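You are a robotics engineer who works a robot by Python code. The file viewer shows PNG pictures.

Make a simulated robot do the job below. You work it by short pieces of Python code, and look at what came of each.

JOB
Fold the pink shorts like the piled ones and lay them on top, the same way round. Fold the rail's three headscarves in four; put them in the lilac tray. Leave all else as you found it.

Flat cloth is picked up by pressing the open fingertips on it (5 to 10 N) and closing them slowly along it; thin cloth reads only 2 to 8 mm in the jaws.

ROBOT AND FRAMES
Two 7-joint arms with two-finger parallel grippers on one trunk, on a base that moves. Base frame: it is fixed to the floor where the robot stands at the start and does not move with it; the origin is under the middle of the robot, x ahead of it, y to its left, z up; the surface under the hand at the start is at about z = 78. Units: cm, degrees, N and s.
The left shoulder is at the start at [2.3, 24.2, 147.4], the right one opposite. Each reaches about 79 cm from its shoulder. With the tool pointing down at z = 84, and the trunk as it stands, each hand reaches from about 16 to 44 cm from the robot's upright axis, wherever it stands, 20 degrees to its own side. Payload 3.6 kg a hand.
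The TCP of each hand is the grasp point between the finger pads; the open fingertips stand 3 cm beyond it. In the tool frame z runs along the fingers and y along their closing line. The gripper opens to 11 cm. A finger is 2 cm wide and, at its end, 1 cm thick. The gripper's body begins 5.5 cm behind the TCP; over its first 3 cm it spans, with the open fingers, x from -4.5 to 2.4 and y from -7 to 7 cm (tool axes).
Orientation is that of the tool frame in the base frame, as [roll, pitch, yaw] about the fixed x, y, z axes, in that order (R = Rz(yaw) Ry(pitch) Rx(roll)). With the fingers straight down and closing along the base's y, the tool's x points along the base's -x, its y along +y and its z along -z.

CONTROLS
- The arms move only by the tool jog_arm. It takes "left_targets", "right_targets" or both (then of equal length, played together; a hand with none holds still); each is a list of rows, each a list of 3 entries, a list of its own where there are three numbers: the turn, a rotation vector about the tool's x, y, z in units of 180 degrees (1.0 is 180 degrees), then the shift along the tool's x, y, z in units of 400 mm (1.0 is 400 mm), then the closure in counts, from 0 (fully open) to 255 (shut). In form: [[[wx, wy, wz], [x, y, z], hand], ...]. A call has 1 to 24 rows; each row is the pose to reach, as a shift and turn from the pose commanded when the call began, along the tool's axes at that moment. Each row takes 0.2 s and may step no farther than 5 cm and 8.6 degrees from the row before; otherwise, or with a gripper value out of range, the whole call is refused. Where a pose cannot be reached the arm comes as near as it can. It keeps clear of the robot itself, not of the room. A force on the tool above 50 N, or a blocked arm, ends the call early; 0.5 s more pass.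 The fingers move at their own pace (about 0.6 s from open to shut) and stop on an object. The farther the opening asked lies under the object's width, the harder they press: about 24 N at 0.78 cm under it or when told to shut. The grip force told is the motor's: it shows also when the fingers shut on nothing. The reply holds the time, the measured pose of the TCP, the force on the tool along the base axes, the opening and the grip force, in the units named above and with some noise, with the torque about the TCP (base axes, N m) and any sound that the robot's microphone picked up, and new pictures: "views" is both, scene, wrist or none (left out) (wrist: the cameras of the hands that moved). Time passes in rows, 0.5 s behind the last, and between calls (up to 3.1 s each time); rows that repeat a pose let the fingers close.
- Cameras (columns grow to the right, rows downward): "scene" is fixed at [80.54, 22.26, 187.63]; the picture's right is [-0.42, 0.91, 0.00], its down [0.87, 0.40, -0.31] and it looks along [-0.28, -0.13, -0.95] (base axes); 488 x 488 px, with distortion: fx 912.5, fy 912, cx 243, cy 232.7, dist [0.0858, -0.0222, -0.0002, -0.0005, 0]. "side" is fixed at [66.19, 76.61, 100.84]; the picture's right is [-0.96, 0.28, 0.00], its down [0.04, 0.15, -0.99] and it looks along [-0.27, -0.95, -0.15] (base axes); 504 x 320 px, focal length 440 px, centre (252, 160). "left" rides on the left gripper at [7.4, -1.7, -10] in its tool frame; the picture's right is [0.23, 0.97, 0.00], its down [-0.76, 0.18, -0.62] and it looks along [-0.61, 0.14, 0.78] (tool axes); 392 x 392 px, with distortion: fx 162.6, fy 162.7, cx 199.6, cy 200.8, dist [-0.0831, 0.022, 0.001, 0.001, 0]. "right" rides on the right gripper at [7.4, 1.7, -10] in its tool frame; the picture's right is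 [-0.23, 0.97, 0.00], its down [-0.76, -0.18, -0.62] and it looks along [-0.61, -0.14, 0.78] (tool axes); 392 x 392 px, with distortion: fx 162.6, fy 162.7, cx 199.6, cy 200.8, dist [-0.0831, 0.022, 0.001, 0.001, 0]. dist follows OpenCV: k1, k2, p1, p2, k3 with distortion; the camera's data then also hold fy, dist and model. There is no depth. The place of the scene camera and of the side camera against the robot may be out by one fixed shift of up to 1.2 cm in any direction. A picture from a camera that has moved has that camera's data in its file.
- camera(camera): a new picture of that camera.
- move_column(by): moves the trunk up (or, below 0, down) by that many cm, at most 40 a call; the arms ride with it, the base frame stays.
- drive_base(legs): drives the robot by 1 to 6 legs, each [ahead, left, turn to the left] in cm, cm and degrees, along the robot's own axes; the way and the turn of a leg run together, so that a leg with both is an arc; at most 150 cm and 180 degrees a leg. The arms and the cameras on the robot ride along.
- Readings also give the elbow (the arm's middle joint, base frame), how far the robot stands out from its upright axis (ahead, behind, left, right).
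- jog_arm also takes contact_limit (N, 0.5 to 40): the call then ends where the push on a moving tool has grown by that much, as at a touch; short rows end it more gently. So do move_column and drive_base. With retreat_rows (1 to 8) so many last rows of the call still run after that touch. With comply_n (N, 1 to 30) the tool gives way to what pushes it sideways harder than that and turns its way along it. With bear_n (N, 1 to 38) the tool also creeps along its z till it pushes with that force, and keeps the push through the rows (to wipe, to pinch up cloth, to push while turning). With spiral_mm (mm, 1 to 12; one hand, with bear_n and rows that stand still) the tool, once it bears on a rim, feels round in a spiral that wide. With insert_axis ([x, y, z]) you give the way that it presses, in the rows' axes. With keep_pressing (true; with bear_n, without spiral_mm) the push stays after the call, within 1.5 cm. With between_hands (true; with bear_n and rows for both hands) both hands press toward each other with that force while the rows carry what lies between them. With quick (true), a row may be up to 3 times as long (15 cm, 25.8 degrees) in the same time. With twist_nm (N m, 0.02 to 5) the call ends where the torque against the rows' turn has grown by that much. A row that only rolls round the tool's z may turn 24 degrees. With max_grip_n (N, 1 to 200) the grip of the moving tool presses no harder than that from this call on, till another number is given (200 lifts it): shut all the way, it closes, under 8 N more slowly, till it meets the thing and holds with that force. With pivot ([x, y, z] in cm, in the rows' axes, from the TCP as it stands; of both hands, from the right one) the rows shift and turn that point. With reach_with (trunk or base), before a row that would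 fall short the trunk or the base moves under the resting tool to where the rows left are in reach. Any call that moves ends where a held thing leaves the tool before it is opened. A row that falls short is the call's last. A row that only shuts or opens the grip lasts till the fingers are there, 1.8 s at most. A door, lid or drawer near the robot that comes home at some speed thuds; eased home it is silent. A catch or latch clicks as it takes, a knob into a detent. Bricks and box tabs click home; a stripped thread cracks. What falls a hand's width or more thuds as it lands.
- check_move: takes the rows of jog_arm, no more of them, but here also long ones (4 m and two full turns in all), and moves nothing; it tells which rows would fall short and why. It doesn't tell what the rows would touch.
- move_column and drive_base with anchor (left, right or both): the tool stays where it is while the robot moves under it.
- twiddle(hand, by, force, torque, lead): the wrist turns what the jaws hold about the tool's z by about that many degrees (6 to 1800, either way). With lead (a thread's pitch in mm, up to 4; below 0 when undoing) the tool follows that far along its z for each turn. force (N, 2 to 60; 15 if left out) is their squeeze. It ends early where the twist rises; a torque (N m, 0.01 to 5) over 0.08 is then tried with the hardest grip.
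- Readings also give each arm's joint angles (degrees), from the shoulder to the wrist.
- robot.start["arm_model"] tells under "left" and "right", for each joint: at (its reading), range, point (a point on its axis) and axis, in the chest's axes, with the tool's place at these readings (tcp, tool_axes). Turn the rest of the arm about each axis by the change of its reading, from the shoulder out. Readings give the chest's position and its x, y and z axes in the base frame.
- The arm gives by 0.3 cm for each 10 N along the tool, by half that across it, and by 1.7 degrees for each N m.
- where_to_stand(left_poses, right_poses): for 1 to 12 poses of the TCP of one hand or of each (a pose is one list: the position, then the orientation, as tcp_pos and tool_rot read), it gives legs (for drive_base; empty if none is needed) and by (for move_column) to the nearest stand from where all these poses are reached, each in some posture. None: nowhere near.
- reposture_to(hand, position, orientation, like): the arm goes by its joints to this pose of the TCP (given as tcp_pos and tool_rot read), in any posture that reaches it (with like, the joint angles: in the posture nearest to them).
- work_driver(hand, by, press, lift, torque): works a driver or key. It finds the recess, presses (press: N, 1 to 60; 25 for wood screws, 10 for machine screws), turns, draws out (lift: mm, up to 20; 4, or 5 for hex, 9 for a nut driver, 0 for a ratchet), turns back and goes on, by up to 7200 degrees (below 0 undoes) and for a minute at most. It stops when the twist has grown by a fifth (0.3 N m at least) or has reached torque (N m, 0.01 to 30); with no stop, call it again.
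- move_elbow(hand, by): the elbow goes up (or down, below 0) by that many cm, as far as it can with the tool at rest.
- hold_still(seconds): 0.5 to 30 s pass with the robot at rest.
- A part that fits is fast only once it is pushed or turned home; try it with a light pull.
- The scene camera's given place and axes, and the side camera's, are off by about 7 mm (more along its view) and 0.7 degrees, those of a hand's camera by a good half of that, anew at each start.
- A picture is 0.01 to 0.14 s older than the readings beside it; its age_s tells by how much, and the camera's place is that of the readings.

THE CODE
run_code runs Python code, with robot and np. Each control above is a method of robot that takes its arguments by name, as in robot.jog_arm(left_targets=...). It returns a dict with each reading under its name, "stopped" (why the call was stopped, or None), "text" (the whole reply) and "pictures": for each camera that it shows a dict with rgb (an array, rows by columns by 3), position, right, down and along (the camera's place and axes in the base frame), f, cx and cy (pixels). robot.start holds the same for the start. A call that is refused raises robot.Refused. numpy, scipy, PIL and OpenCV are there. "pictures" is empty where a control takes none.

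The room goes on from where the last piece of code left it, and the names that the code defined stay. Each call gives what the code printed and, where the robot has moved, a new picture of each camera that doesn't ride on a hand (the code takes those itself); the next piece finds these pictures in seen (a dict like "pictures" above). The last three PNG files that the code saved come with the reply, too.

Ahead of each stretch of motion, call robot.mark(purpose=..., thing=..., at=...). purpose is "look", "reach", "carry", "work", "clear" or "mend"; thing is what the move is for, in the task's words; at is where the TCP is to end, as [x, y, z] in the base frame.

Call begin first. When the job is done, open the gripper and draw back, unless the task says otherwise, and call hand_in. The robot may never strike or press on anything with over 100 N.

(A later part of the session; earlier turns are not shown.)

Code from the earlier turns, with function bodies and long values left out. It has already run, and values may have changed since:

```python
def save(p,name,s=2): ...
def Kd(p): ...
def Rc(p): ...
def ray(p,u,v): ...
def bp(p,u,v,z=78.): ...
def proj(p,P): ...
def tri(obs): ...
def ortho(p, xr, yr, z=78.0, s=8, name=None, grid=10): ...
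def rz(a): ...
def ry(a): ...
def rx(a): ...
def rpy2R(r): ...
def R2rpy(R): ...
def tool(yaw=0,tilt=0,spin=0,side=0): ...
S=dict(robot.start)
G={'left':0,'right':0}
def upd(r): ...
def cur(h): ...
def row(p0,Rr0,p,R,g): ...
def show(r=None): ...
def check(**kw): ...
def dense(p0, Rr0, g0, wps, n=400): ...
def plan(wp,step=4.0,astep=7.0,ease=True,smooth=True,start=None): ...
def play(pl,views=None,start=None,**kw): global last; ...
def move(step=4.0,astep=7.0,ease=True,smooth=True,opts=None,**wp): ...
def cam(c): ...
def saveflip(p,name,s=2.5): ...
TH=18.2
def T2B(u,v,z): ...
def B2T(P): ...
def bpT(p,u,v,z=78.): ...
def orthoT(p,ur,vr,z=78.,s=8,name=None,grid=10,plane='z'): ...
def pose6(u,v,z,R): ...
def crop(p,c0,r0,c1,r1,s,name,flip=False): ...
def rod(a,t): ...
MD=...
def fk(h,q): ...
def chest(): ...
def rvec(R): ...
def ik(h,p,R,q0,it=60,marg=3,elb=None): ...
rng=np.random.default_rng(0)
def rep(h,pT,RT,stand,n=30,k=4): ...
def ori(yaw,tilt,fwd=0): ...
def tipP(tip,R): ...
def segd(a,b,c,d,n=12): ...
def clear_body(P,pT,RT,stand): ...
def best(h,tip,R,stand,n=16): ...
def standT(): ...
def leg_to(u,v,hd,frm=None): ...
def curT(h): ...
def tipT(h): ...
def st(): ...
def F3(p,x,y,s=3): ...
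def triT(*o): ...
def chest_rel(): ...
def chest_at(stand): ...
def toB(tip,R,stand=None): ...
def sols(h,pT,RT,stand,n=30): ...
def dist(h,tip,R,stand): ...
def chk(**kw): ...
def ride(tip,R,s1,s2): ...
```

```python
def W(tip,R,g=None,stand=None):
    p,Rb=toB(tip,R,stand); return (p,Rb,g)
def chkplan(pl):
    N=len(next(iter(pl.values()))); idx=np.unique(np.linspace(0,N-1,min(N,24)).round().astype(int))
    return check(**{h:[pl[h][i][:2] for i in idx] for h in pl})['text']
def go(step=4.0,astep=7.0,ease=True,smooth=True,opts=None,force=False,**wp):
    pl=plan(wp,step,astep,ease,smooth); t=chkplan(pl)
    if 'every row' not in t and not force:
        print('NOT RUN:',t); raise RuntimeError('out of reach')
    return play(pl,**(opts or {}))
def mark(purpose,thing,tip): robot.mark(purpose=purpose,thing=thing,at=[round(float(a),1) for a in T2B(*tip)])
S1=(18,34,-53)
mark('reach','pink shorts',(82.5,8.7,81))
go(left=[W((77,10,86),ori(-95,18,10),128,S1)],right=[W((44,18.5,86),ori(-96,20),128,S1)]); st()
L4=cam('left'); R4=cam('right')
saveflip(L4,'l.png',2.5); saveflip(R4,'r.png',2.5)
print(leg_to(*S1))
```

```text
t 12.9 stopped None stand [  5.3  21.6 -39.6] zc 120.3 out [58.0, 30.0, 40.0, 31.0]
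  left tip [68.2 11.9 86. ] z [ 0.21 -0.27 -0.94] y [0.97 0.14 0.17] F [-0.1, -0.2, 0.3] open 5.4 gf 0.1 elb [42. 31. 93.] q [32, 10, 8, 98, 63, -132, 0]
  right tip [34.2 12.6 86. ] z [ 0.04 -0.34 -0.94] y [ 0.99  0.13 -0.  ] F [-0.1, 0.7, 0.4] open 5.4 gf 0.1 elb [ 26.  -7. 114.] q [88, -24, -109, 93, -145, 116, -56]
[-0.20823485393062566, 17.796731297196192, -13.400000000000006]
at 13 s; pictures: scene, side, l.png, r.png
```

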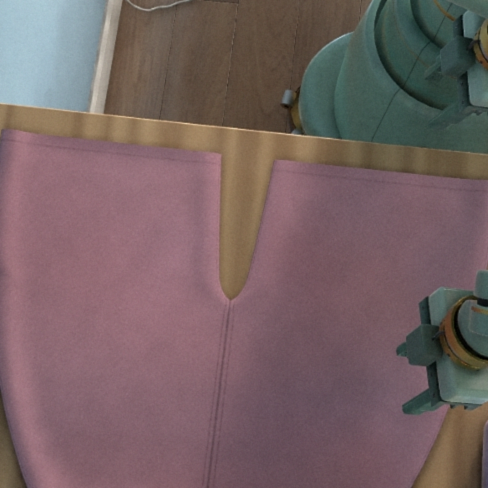

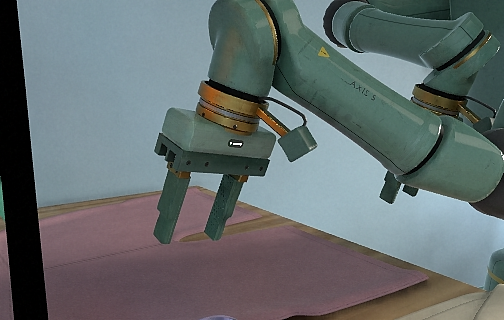

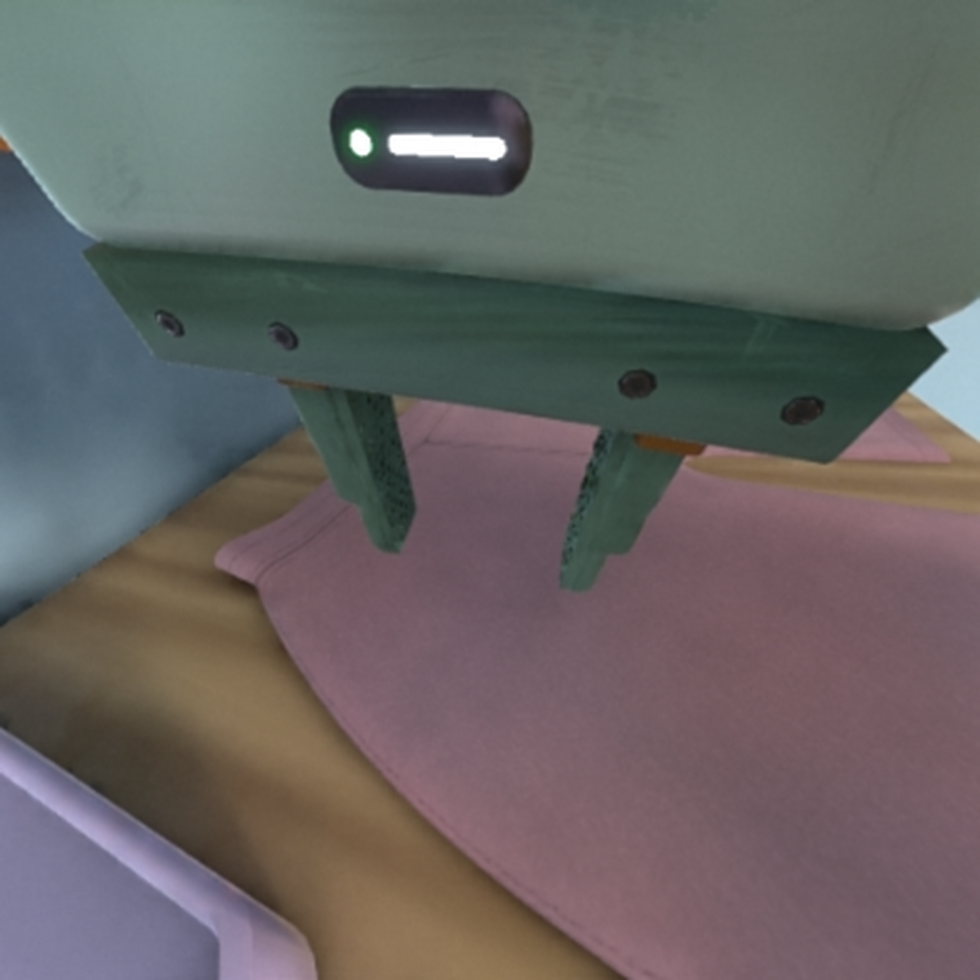

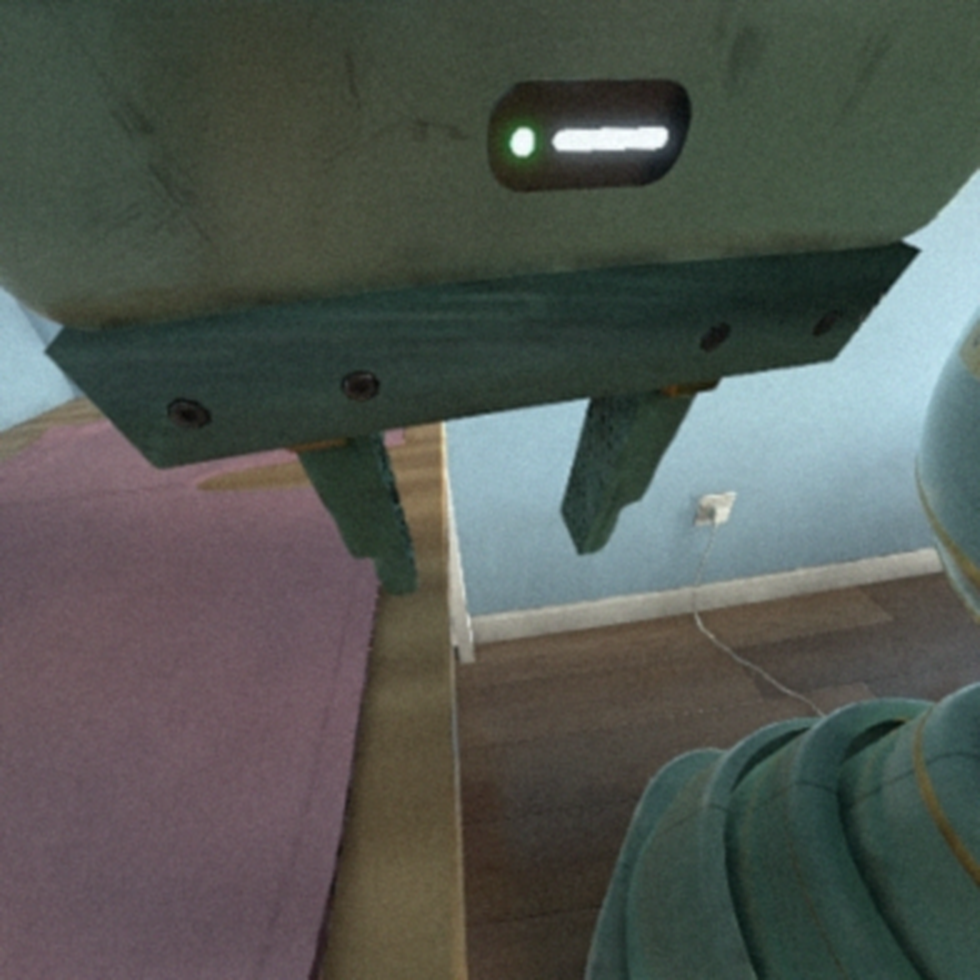

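```python
r=upd(robot.drive_base(legs=[leg_to(*S1)])); st(); print(r['text'][:200])
L5=cam('left'); R5=cam('right')
saveflip(R5,'r.png',2.5)
orthoT(L5,(65,100),(-10,30),z=78.7,s=22,name='o1.png',grid=5)
orthoT(R5,(28,65),(0,40),z=78.7,s=22,name='o2.png',grid=5)
```

```text
t 15.1 stopped None stand [ 18.1  33.9 -53.3] zc 120.29 out [58.0, 29.0, 40.0, 31.0]
  left tip [76.6  9.5 86. ] z [ 0.14 -0.31 -0.94] y [ 0.98 -0.09  0.17] F [-0.2, -0.2, 0.0] open 5.4 gf 0.1 elb [55. 34. 93.] q [32, 10, 8, 98, 63, -132, 0]
  right tip [43.7 18.1 86. ] z [-0.04 -0.34 -0.94] y [ 0.99 -0.11 -0.  ] F [-0.1, 0.1, 0.4] open 5.4 gf 0.0 elb [ 31.   1. 114.] q [88, -24, -109, 93, -145, 116, -56]
time: 15.1
left_tcp_pos: [69.12, 33.68, 88.79]
left_tool_rot: [169.6, 16.8, 99.9]
left_wrist_force: [-0.2, -0.2, 0.0]
left_ft_torque: [0.02, -0.02, 0.01]
left_opening: 5.4
left_finger_force: 0.1
left_
at 15 s; pictures: scene, side, r.png, o1.png, o2.png
```

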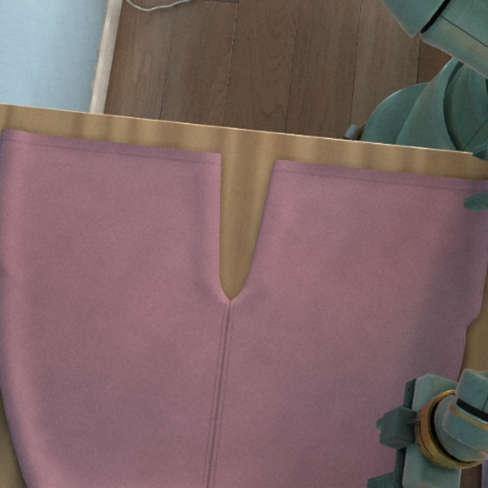

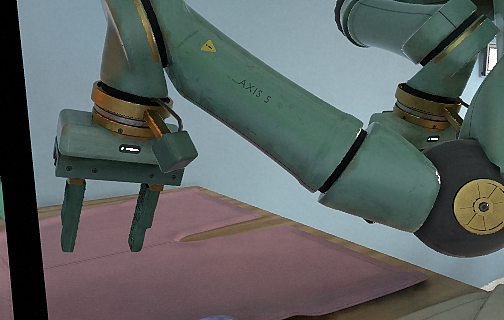

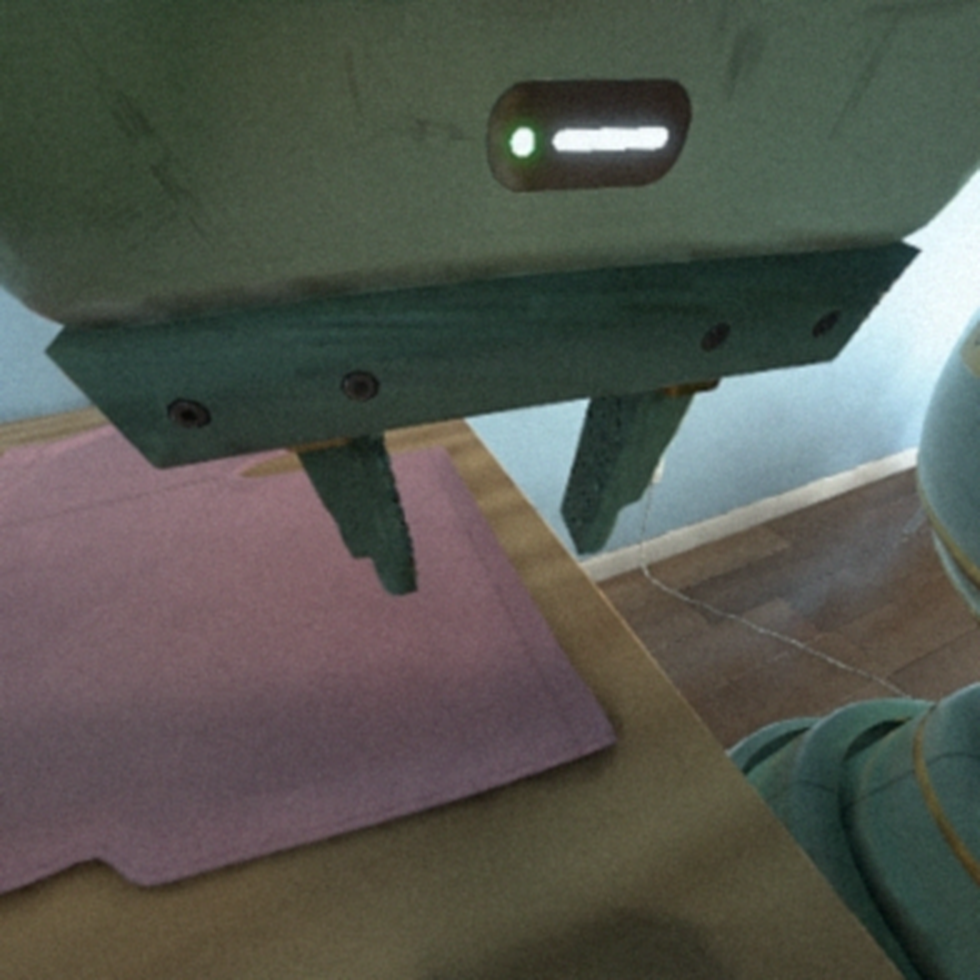

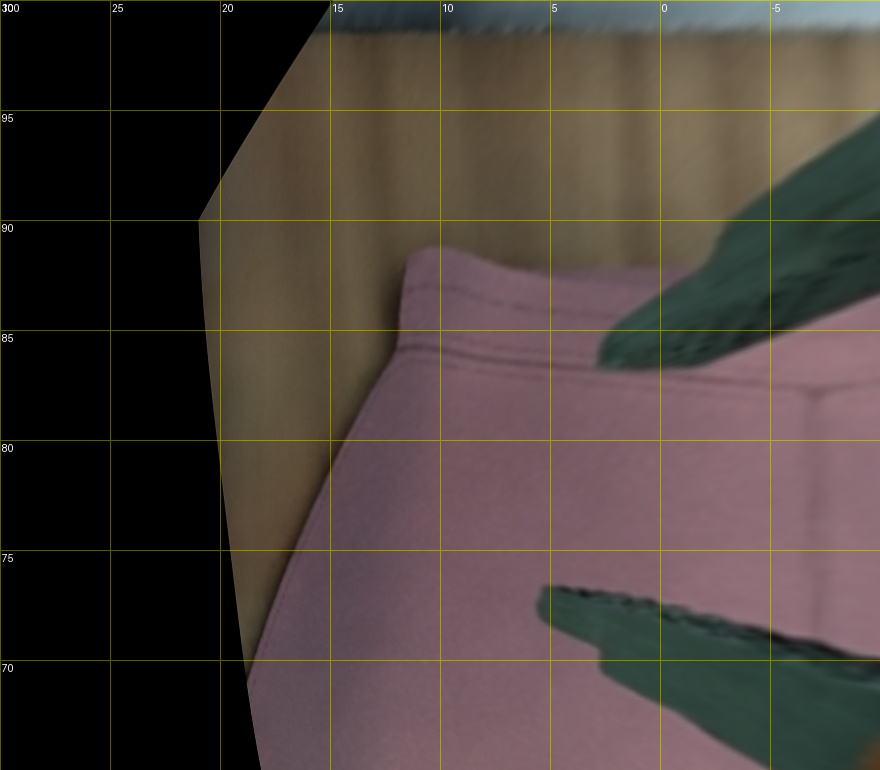

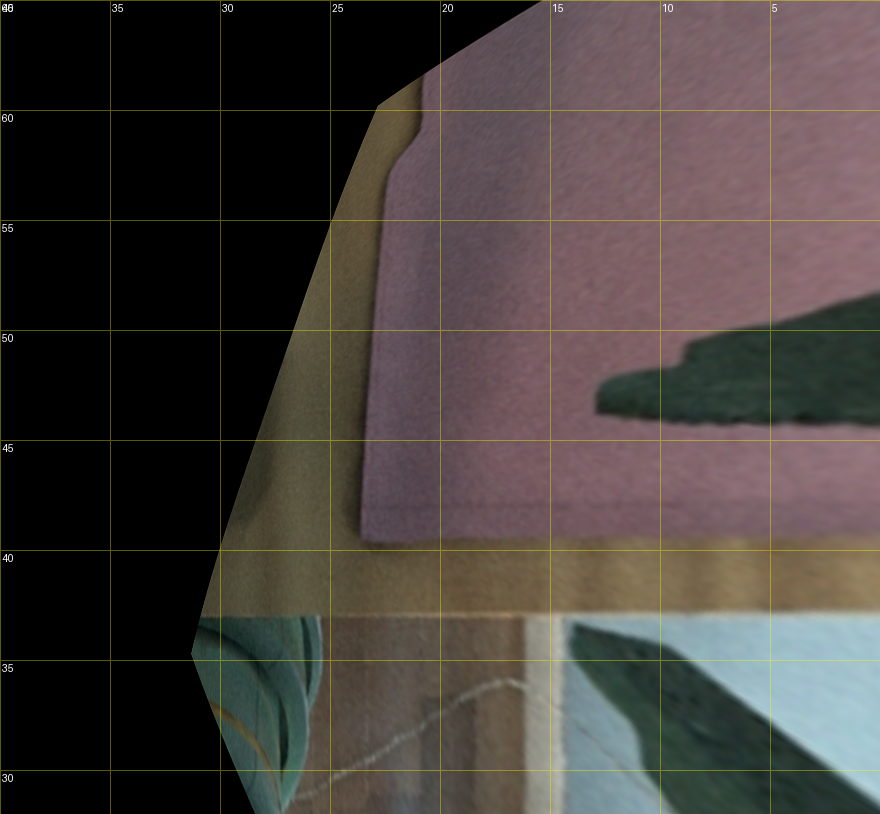

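```python
Rf,Rn=ori(-98,19),ori(-95,19)
go(step=3,left=[W((81.5,9.5,81.5),Rf),W((82.9,9.4,79.2),Rf)],right=[W((44.3,20,81.5),Rn),W((44.4,20.3,79.2),Rn)]); st()
def still(h,n,g=None): return [[[0,0,0],[0,0,0],G[h] if g is None else g]]*n
ax=[float(a) for a in Rf.T@np.array([0,0,-1.])]; print(ax)
r=upd(robot.jog_arm(left_targets=still('left',7),right_targets=still('right',7),bear_n=7,insert_axis=ax)); st(); print(r['text'])
L6=cam('left'); R6=cam('right'); saveflip(L6,'l.png',2.5); saveflip(R6,'r.png',2.5)
```

```text
NOT RUN: right hand would fall short: row 5 (row 5: joint 2, 5 at its end (1 is at the shoulder); short by 1.1 cm and 0.0 degrees; another posture of the arm reaches the last pose; with reach_with the robot looks for a place from which the rows are in reach)
Traceback (most recent call last):
  File "code18", line 3, in <module>
    go(step=3,left=[W((81.5,9.5,81.5),Rf),W((82.9,9.4,79.2),Rf)],right=[W((44.3,20,81.5),Rn),W((44.4,20.3,79.2),Rn)]); st()
    ~~^^^^^^^^^^^^^^^^^^^^^^^^^^^^^^^^^^^^^^^^^^^^^^^^^^^^^^^^^^^^^^^^^^^^^^^^^^^^^^^^^^^^^^^^^^^^^^^^^^^^^^^^^^^^^^^
  File "code16", line 10, in go
    print('NOT RUN:',t); raise RuntimeError('out of reach')
                         ^^^^^^^^^^^^^^^^^^^^^^^^^^^^^^^^^^
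RuntimeError: out of reach
at 15 s; pictures: scene, side
```

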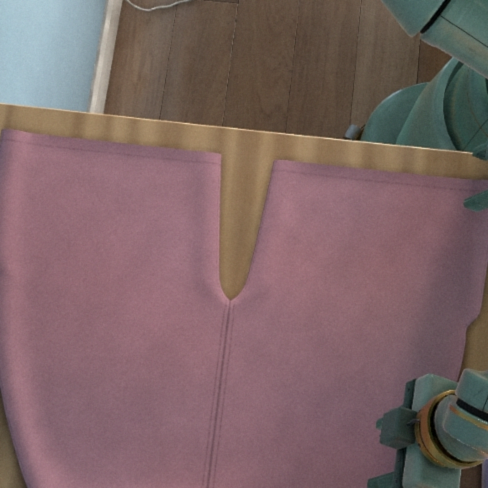

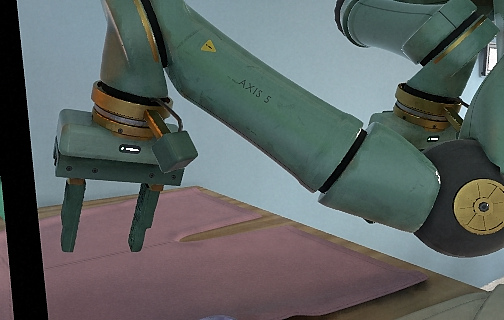

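```python
for tl in (15,12,8,4,0):
    Rn=ori(-95,tl); v=21.2-np.cos(np.radians(tl))*(1 if tl>3 else .5)
    print(tl,chk(left=[((81.5,9.5,81.5),Rf),((82.9,9.4,79.2),Rf),((82.9,9.4,77.7),Rf),((80.2,9.8,77.7),Rf)],right=[((44.3,v,81.5),Rn),((44.4,v,79.2),Rn),((44.4,v,77.5),Rn),((47.2,v-.2,77.5),Rn)]))
```

```text
15 every row is in reach
12 every row is in reach
8 every row is in reach
4 every row is in reach
0 every row is in reach
at 15 s; pictures: scene, side
```

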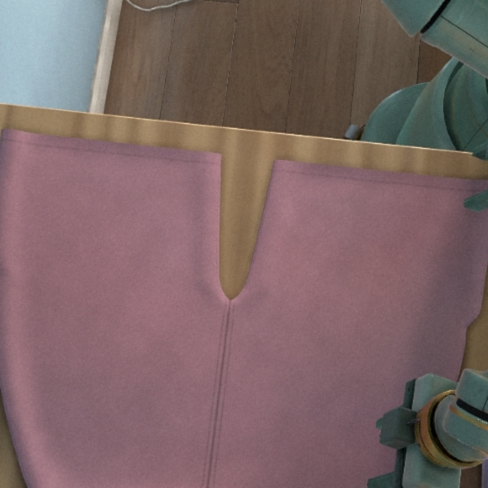

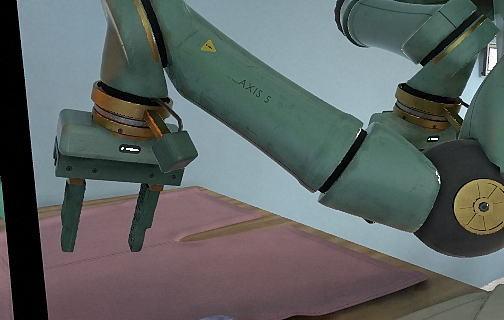

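```python
Rf,Rn=ori(-98,15),ori(-95,11)
go(step=3,left=[W((81.5,9.5,81.5),Rf),W((82.9,9.4,79.2),Rf)],right=[W((44.3,20,81.5),Rn),W((44.4,20.3,79.2),Rn)]); st()
def still(h,n,g=None): return [[[0,0,0],[0,0,0],G[h] if g is None else g]]*n
ax=[float(a) for a in ori(-96,13).T@np.array([0,0,-1.])]; print(ax)
r=upd(robot.jog_arm(left_targets=still('left',7),right_targets=still('right',7),bear_n=7,insert_axis=ax)); st(); print(r['text'])
L6=cam('left'); R6=cam('right'); saveflip(L6,'l.png',2.5); saveflip(R6,'r.png',2.5)
```

```text
t 16.7 stopped None stand [ 18.1  33.9 -53.3] zc 120.29 out [62.0, 29.0, 48.0, 31.0]
  left tip [82.9  9.4 79.2] z [-0.04 -0.26 -0.97] y [ 0.99 -0.14 -0.  ] F [-0.2, -0.1, 0.2] open 5.4 gf 0.1 elb [61. 33. 98.] q [43, 18, 7, 63, 61, -114, -20]
  right tip [44.4 20.3 79.2] z [-0.01 -0.19 -0.98] y [ 1.   -0.09  0.  ] F [-0.5, 0.4, 0.6] open 5.4 gf 0.0 elb [ 29.   2. 109.] q [76, -21, -112, 87, -147, 104, -55]
[0.224951054343865, 0.0, 0.9743700647852351]
t 18.3 stopped None stand [ 18.1  33.9 -53.3] zc 120.3 out [63.0, 29.0, 47.0, 31.0]
  left tip [82.9  9.3 78.1] z [-0.03 -0.26 -0.97] y [ 0.99 -0.14  0.01] F [-0.6, 0.7, 6.5] open 5.4 gf 0.0 elb [61. 33. 98.] q [43, 18, 6, 61, 59, -111, -22]
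  right tip [44.4 20.3 78.3] z [-0.02 -0.19 -0.98] y [ 1.   -0.09  0.  ] F [0.8, -0.4, 5.2] open 5.4 gf 0.1 elb [ 29.   2. 108.] q [75, -22, -113, 86, -147, 103, -55]
time: 18.3
left_tcp_pos: [75.69, 35.53, 81.03]
left_tool_rot: [179.7, 15.2, 100.0]
left_wrist_force: [-0.6, 0.7, 6.5]
left_mean force: [-0.27, 0.2, 2.41]
left_ft_torque: [0.09, -0.08, 0.01]
left_opening: 5.4
left_finger_force: 0.0
left_joint angles: [43.2, 17.7, 6.5, 61.3, 59.3, -110.7, -21.8]
left_elbow: [47.58, 50.39, 97.6]
right_tcp_pos: [35.71, 33.77, 81.26]
right_tool_rot: [179.9, 11.2, 103.0]
right_wrist_force: [0.8, -0.4, 5.2]
right_mean force: [0.32, 0.1, 1.88]
right_ft_torque: [-0.05, 0.08, 0.01]
right_opening: 5.4
right_finger_force: 0.1
right_joint angles: [75.2, -21.5, -113.0, 85.8, -147.2, 103.0, -55.3]
right_elbow: [27.01, 10.8, 108.31]
left joints allow a turn about the tool's z of: [150.0, -210.0]
right joints allow a turn about the tool's z of: [240.0, -120.0]
trunk travel left (down, up): [-31.6, 44.7]
robot x, y, heading: [6.55, 37.88, -35.1]
stands out: [63.0, 29.0, 47.0, 31.0]
chest position: [10.39, 35.0, 120.3]
chest axes: [[0.8098, -0.5714, -0.133], [0.5766, 0.8171, 0.0002], [0.1085, -0.0768, 0.9911]]
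at 18 s; pictures: scene, side, l.png, r.png
```

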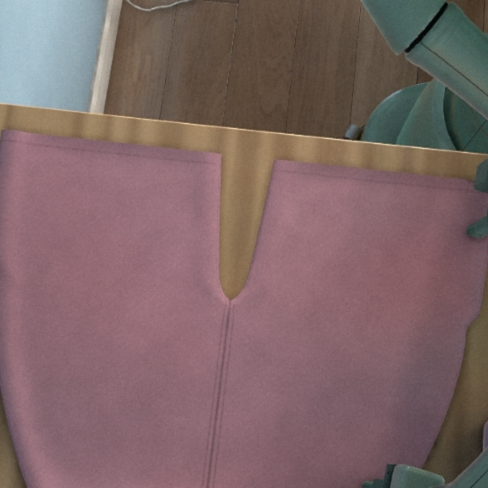

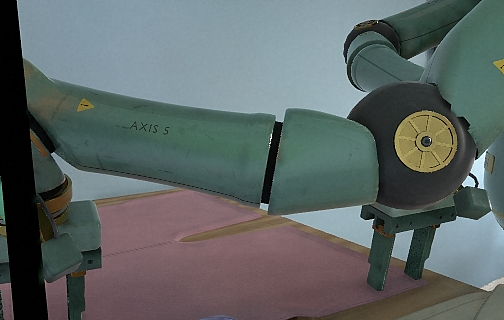

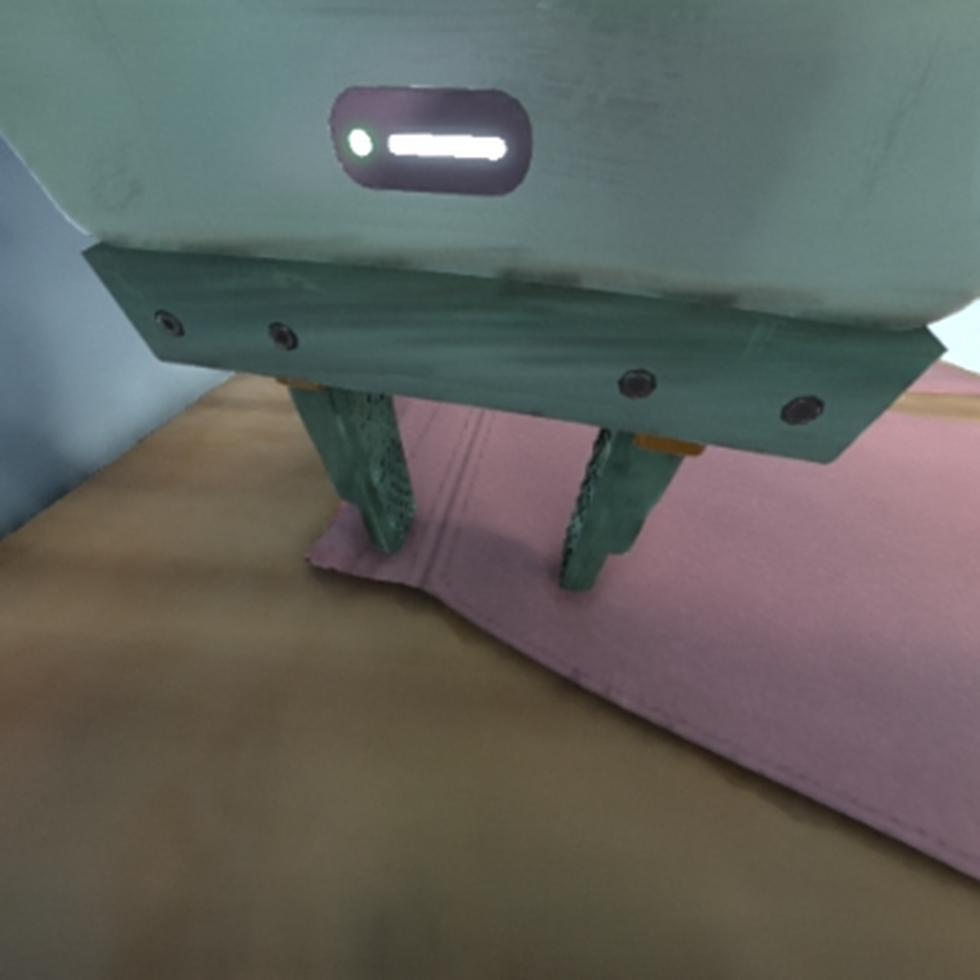

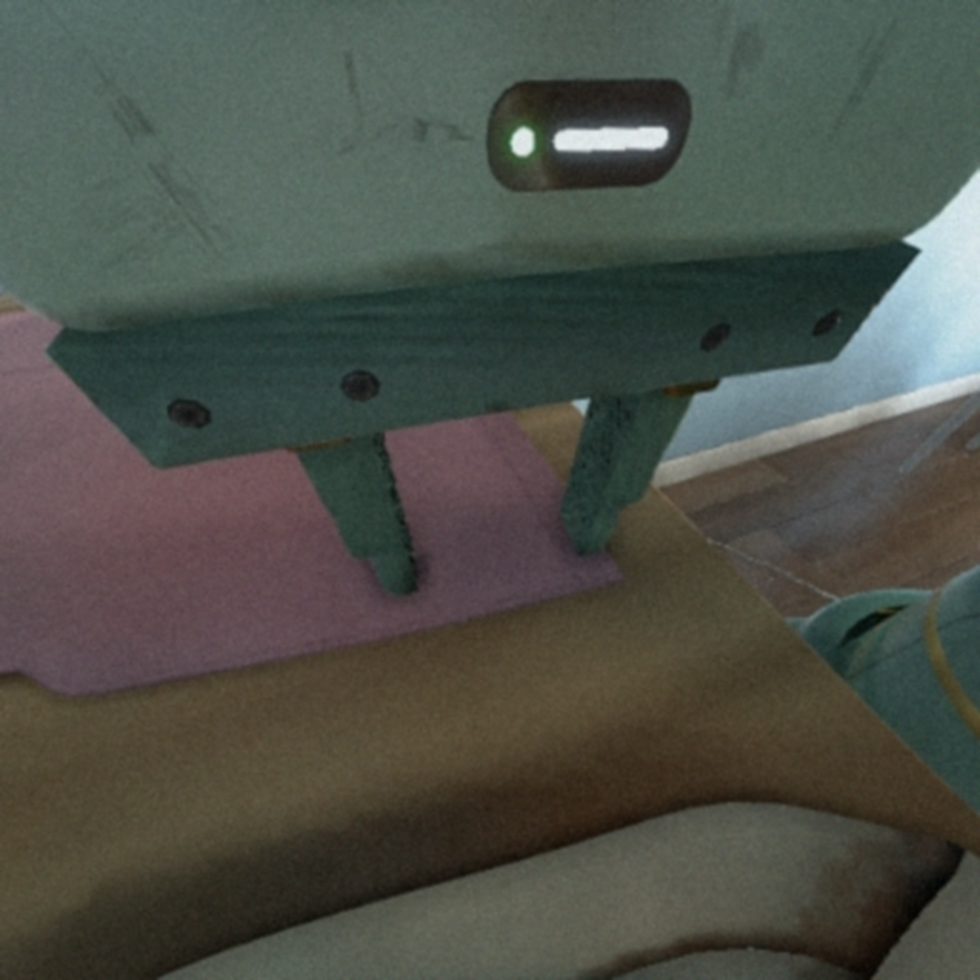

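```python
def pinch(shift,g0=None,n=10,bear=7,ax=None,extra=2):
    a={}
    for h,s in shift.items():
        g=G[h]; s=np.array(s,float)
        rows=[[[0,0,0],[float(x) for x in s*min(1,(i+1.5)/n)/40],int(round(g+(255-g)*(i+1)/n))] for i in range(n)]
        a[h+'_targets']=rows+[rows[-1]]*extra
    kw=dict(bear_n=bear)
    if ax is not None: kw['insert_axis']=ax
    r=upd(robot.jog_arm(**a,**kw))
    for h in shift: G[h]=255
    return r
mark('work','pink shorts',(80.3,9.7,81))
r=pinch({'left':(0,-2.6,0),'right':(0,2.6,0)},ax=ax); st()
L6=cam('left'); R6=cam('right'); saveflip(L6,'l.png',2.5); saveflip(R6,'r.png',2.5)
```

```text
t 21.3 stopped None stand [ 18.1  33.9 -53.3] zc 120.3 out [61.0, 29.0, 46.0, 31.0]
  left tip [80.4  9.7 78.2] z [-0.03 -0.26 -0.96] y [ 0.99 -0.14  0.01] F [1.2, 0.9, 8.3] open 0.97 gf 23.0 elb [59. 34. 96.] q [38, 16, 7, 70, 61, -115, -17]
  right tip [46.9 20.2 78.3] z [-0.02 -0.19 -0.98] y [ 1.   -0.08 -0.  ] F [-1.4, -0.9, 6.0] open 0.99 gf 22.7 elb [ 30.   3. 108.] q [75, -24, -112, 78, -145, 101, -60]
at 21 s; pictures: scene, side, l.png, r.png
```

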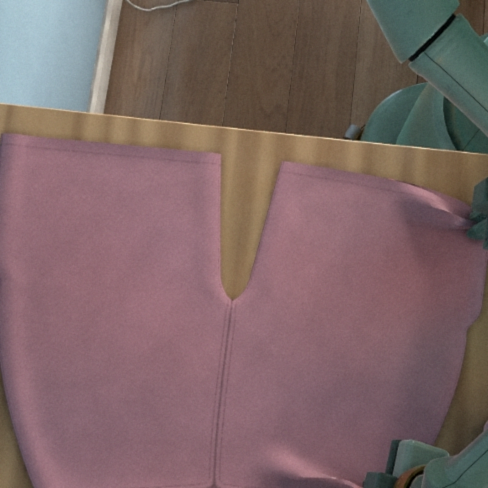

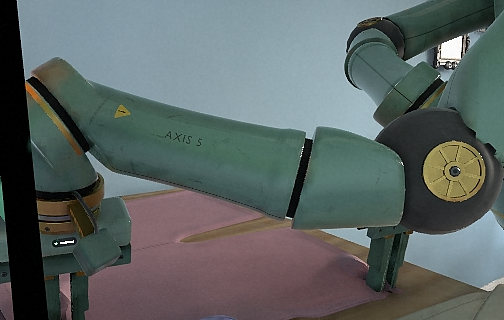

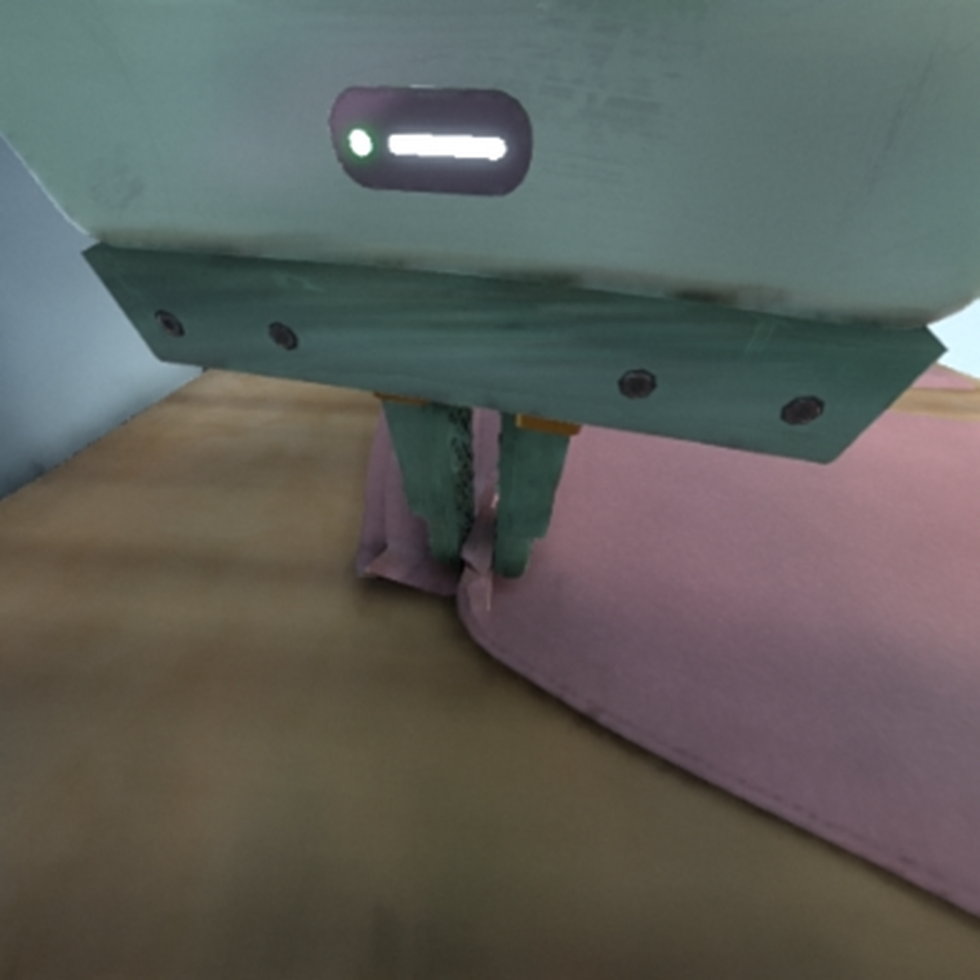

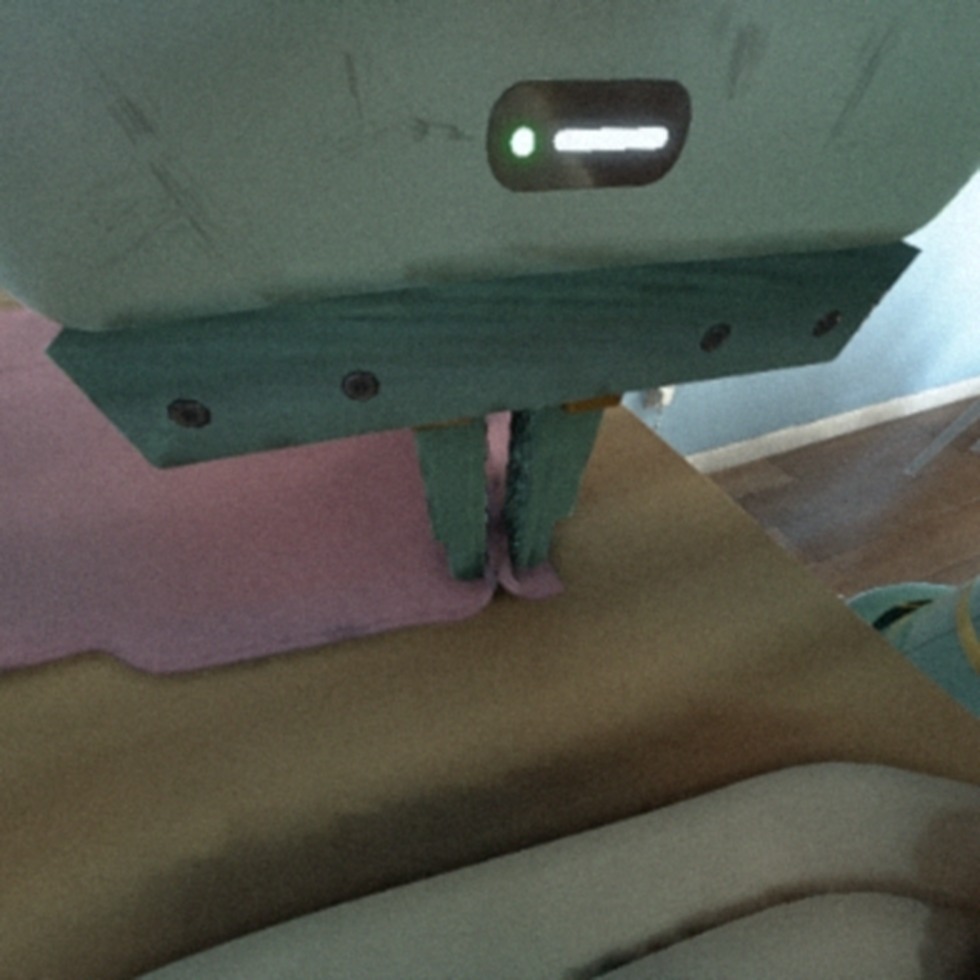

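```python
mark('work','pink shorts',(79,10,94))
go(step=2.5,left=[W((80,10,83),ori(-98,12,8)),W((79,10.5,91.5),ori(-97,0,22))],right=[W((46.8,19.8,84),ori(-95,8)),W((46,18,97),ori(-94,-6))]); st()
L6=cam('left'); R6=cam('right'); saveflip(L6,'l.png',2); saveflip(R6,'r.png',2)
SC_OFF=np.array([1.9,-0.1,0.])
def scene():
    p=dict(cam('scene')); p['position']=np.array(p['position'])+rz(TH)@SC_OFF; return p
def omap(name='o1.png',z=78.3,s=12): 
    p=scene(); orthoT(p,(30,88),(-46,28),z=z,s=s,name=name,grid=5); return p
sc1=omap()
```

```text
t 23.5 stopped None stand [ 18.1  33.9 -53.3] zc 120.22 out [59.0, 29.0, 38.0, 30.0]
  left tip [79.  10.4 91.1] z [ 0.36  0.01 -0.93] y [ 0.92 -0.13  0.36] F [-0.8, -0.7, -0.8] open 0.92 gf 21.9 elb [56. 29. 96.] q [41, 6, 1, 96, 52, -153, 10]
  right tip [46.1 17.9 96.8] z [ 0.01  0.1  -1.  ] y [ 1.   -0.07  0.  ] F [0.7, 0.1, -0.4] open 0.97 gf 22.2 elb [ 27.  -6. 116.] q [90, -9, -86, 100, -131, 112, -68]
at 24 s; pictures: scene, side, l.png, r.png, o1.png
```

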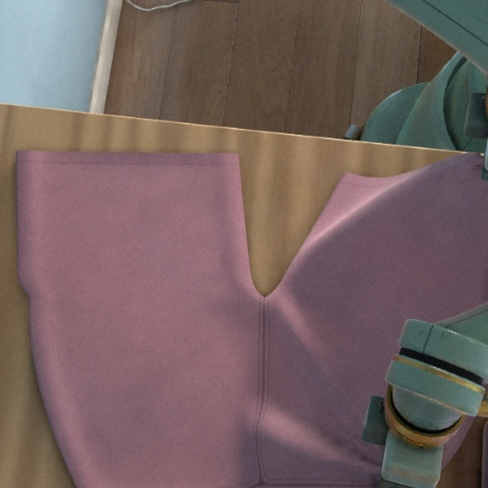

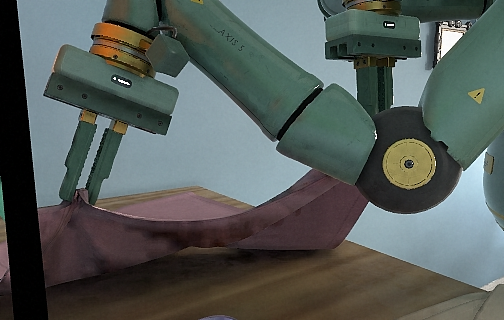

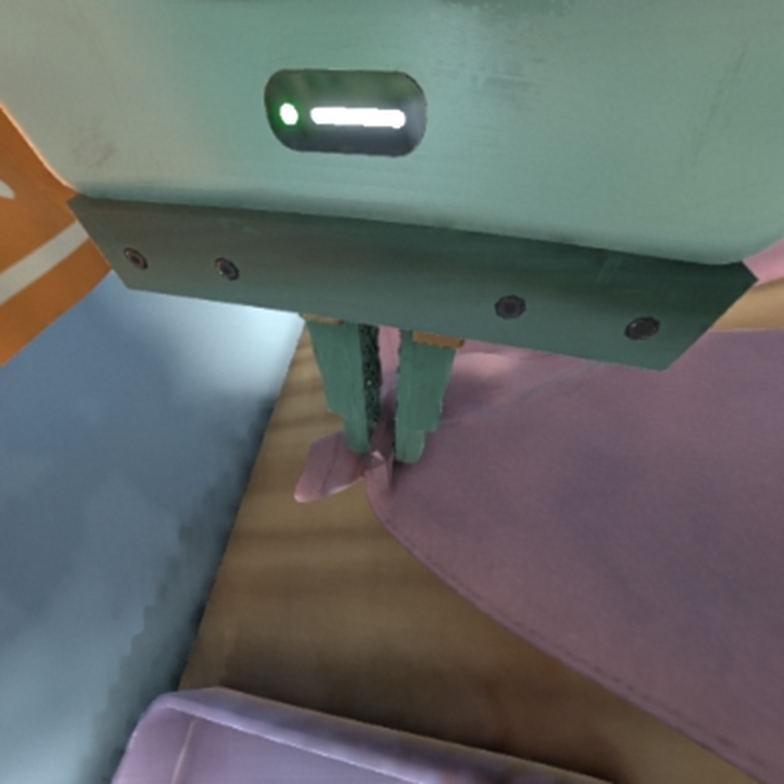

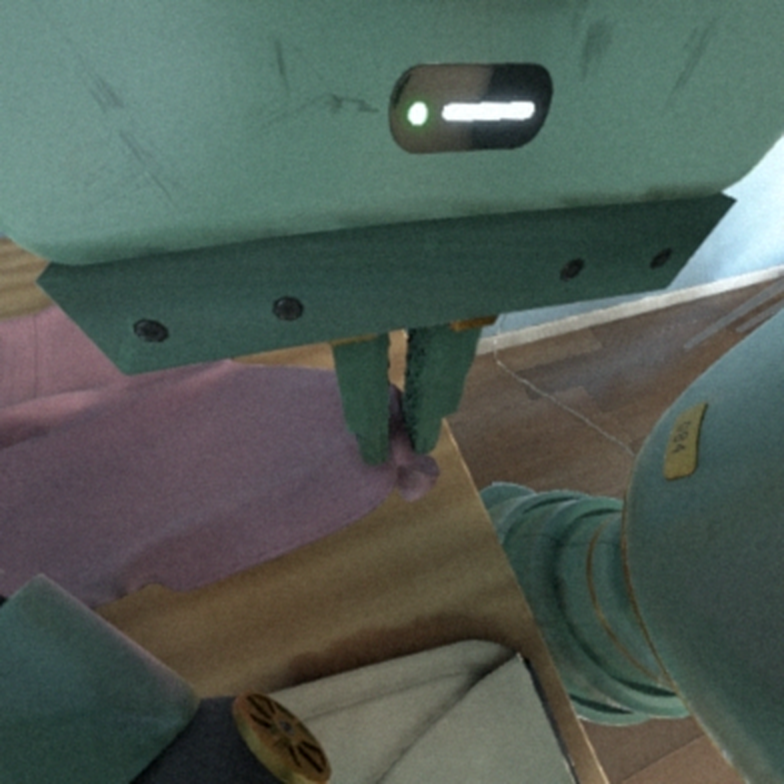

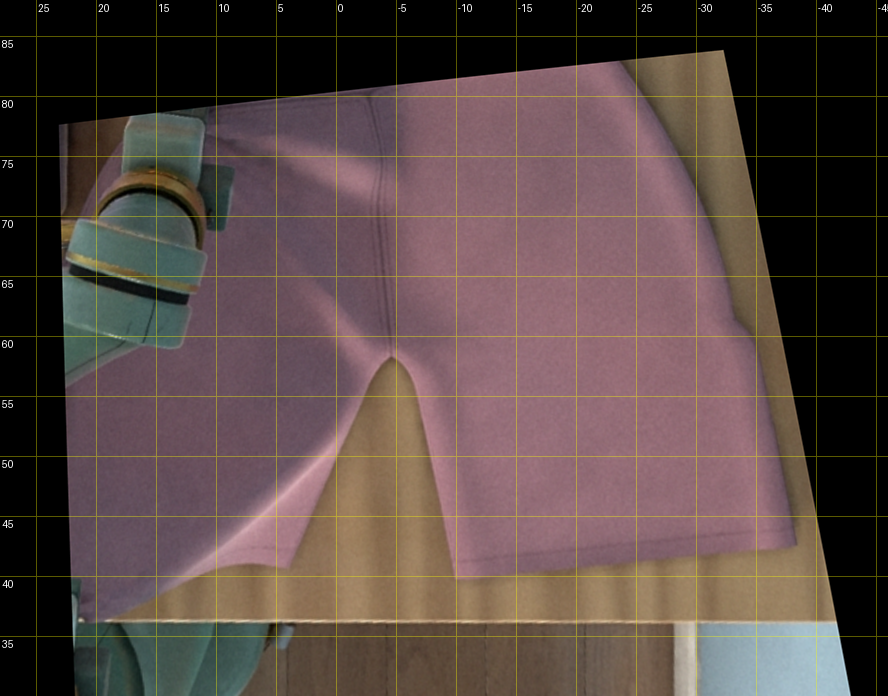

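```python
S2=(18,6,-50)
mark('work','pink shorts',(80,-14,92))
go(step=2.5,left=[W((79,9.5,89.5),ori(-92,-12,25))],right=[W((48,13,101),ori(-91,-15))]); st()
s1=standT()
print([ride(tipT(h),np.eye(3),s1,S2)[0].round(1) for h in('left','right')], ride(B2T(S['right_elbow']),np.eye(3),s1,S2)[0].round(1))
print(chk(left=[((81,-17.5,80.5),ori(-72,-22,28),S2)],right=[((49,-24,91),ori(-82,-20),S2),((49,-31,80.5),ori(-80,-20),S2)]))
r=upd(robot.drive_base(legs=[leg_to(*S2)])); st()
sc1=omap()
L6=cam('left'); R6=cam('right'); saveflip(L6,'l.png',2); saveflip(R6,'r.png',2)
```

```text
t 25.7 stopped None stand [ 18.1  33.9 -53.3] zc 120.39 out [60.0, 29.0, 36.0, 30.0]
  left tip [79.   9.5 89.5] z [ 0.42  0.21 -0.88] y [ 0.9  -0.04  0.42] F [-0.3, -0.1, -0.6] open 0.4 gf 24.6 elb [56. 27. 97.] q [44, 5, -6, 84, 41, -152, 19]
  right tip [ 47.9  13.  101. ] z [ 0.    0.26 -0.97] y [ 1.   -0.02 -0.  ] F [-0.1, 0.0, -0.6] open 0.97 gf 22.2 elb [ 24.  -8. 117.] q [90, -2, -79, 93, -122, 112, -84]
[array([ 80.2, -14.9,  89.5]), array([ 49. , -13.2, 101. ])] [ 26.6 -36.  116.8]
Traceback (most recent call last):
  File "code23", line 7, in <module>
    print(chk(left=[((81,-17.5,80.5),ori(-72,-22,28),S2)],right=[((49,-24,91),ori(-82,-20),S2),((49,-31,80.5),ori(-80,-20),S2)]))
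          ~~~^^^^^^^^^^^^^^^^^^^^^^^^^^^^^^^^^^^^^^^^^^^^^^^^^^^^^^^^^^^^^^^^^^^^^^^^^^^^^^^^^^^^^^^^^^^^^^^^^^^^^^^^^^^^^^^^^^^
  File "code14", line 3, in chk
    return check(**{h:[toB(t[0],t[1],t[2] if len(t)>2 else None) for t in L] for h,L in kw.items()})['text']
           ~~~~~^^^^^^^^^^^^^^^^^^^^^^^^^^^^^^^^^^^^^^^^^^^^^^^^^^^^^^^^^^^^^^^^^^^^^^^^^^^^^^^^^^^^
  File "code3", line 29, in check
    r=robot.check_move(**a); return r
Refused: give rows for one hand, or as many for the one as for the other
at 26 s; pictures: scene, side
```

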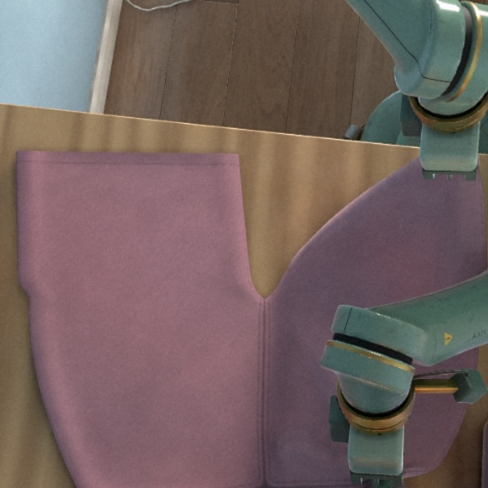

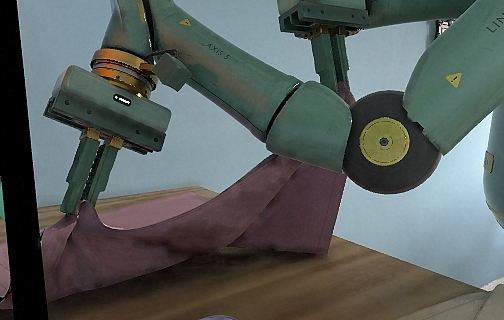

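```python
L6=cam('left'); R6=cam('right'); crop(L6,100,70,300,240,5,'l.png',True); saveflip(R6,'r.png',2); save(cam('side'),'s.png',2)
print(chk(left=[((80,-16,85),ori(-80,-18,28),S2),((81,-17.5,80.5),ori(-72,-22,28),S2)],right=[((49,-24,91),ori(-82,-20),S2),((49,-31,80.5),ori(-80,-20),S2)]))
```

```text
every row is in reach
at 26 s; pictures: scene, side, l.png, r.png, s.png
```

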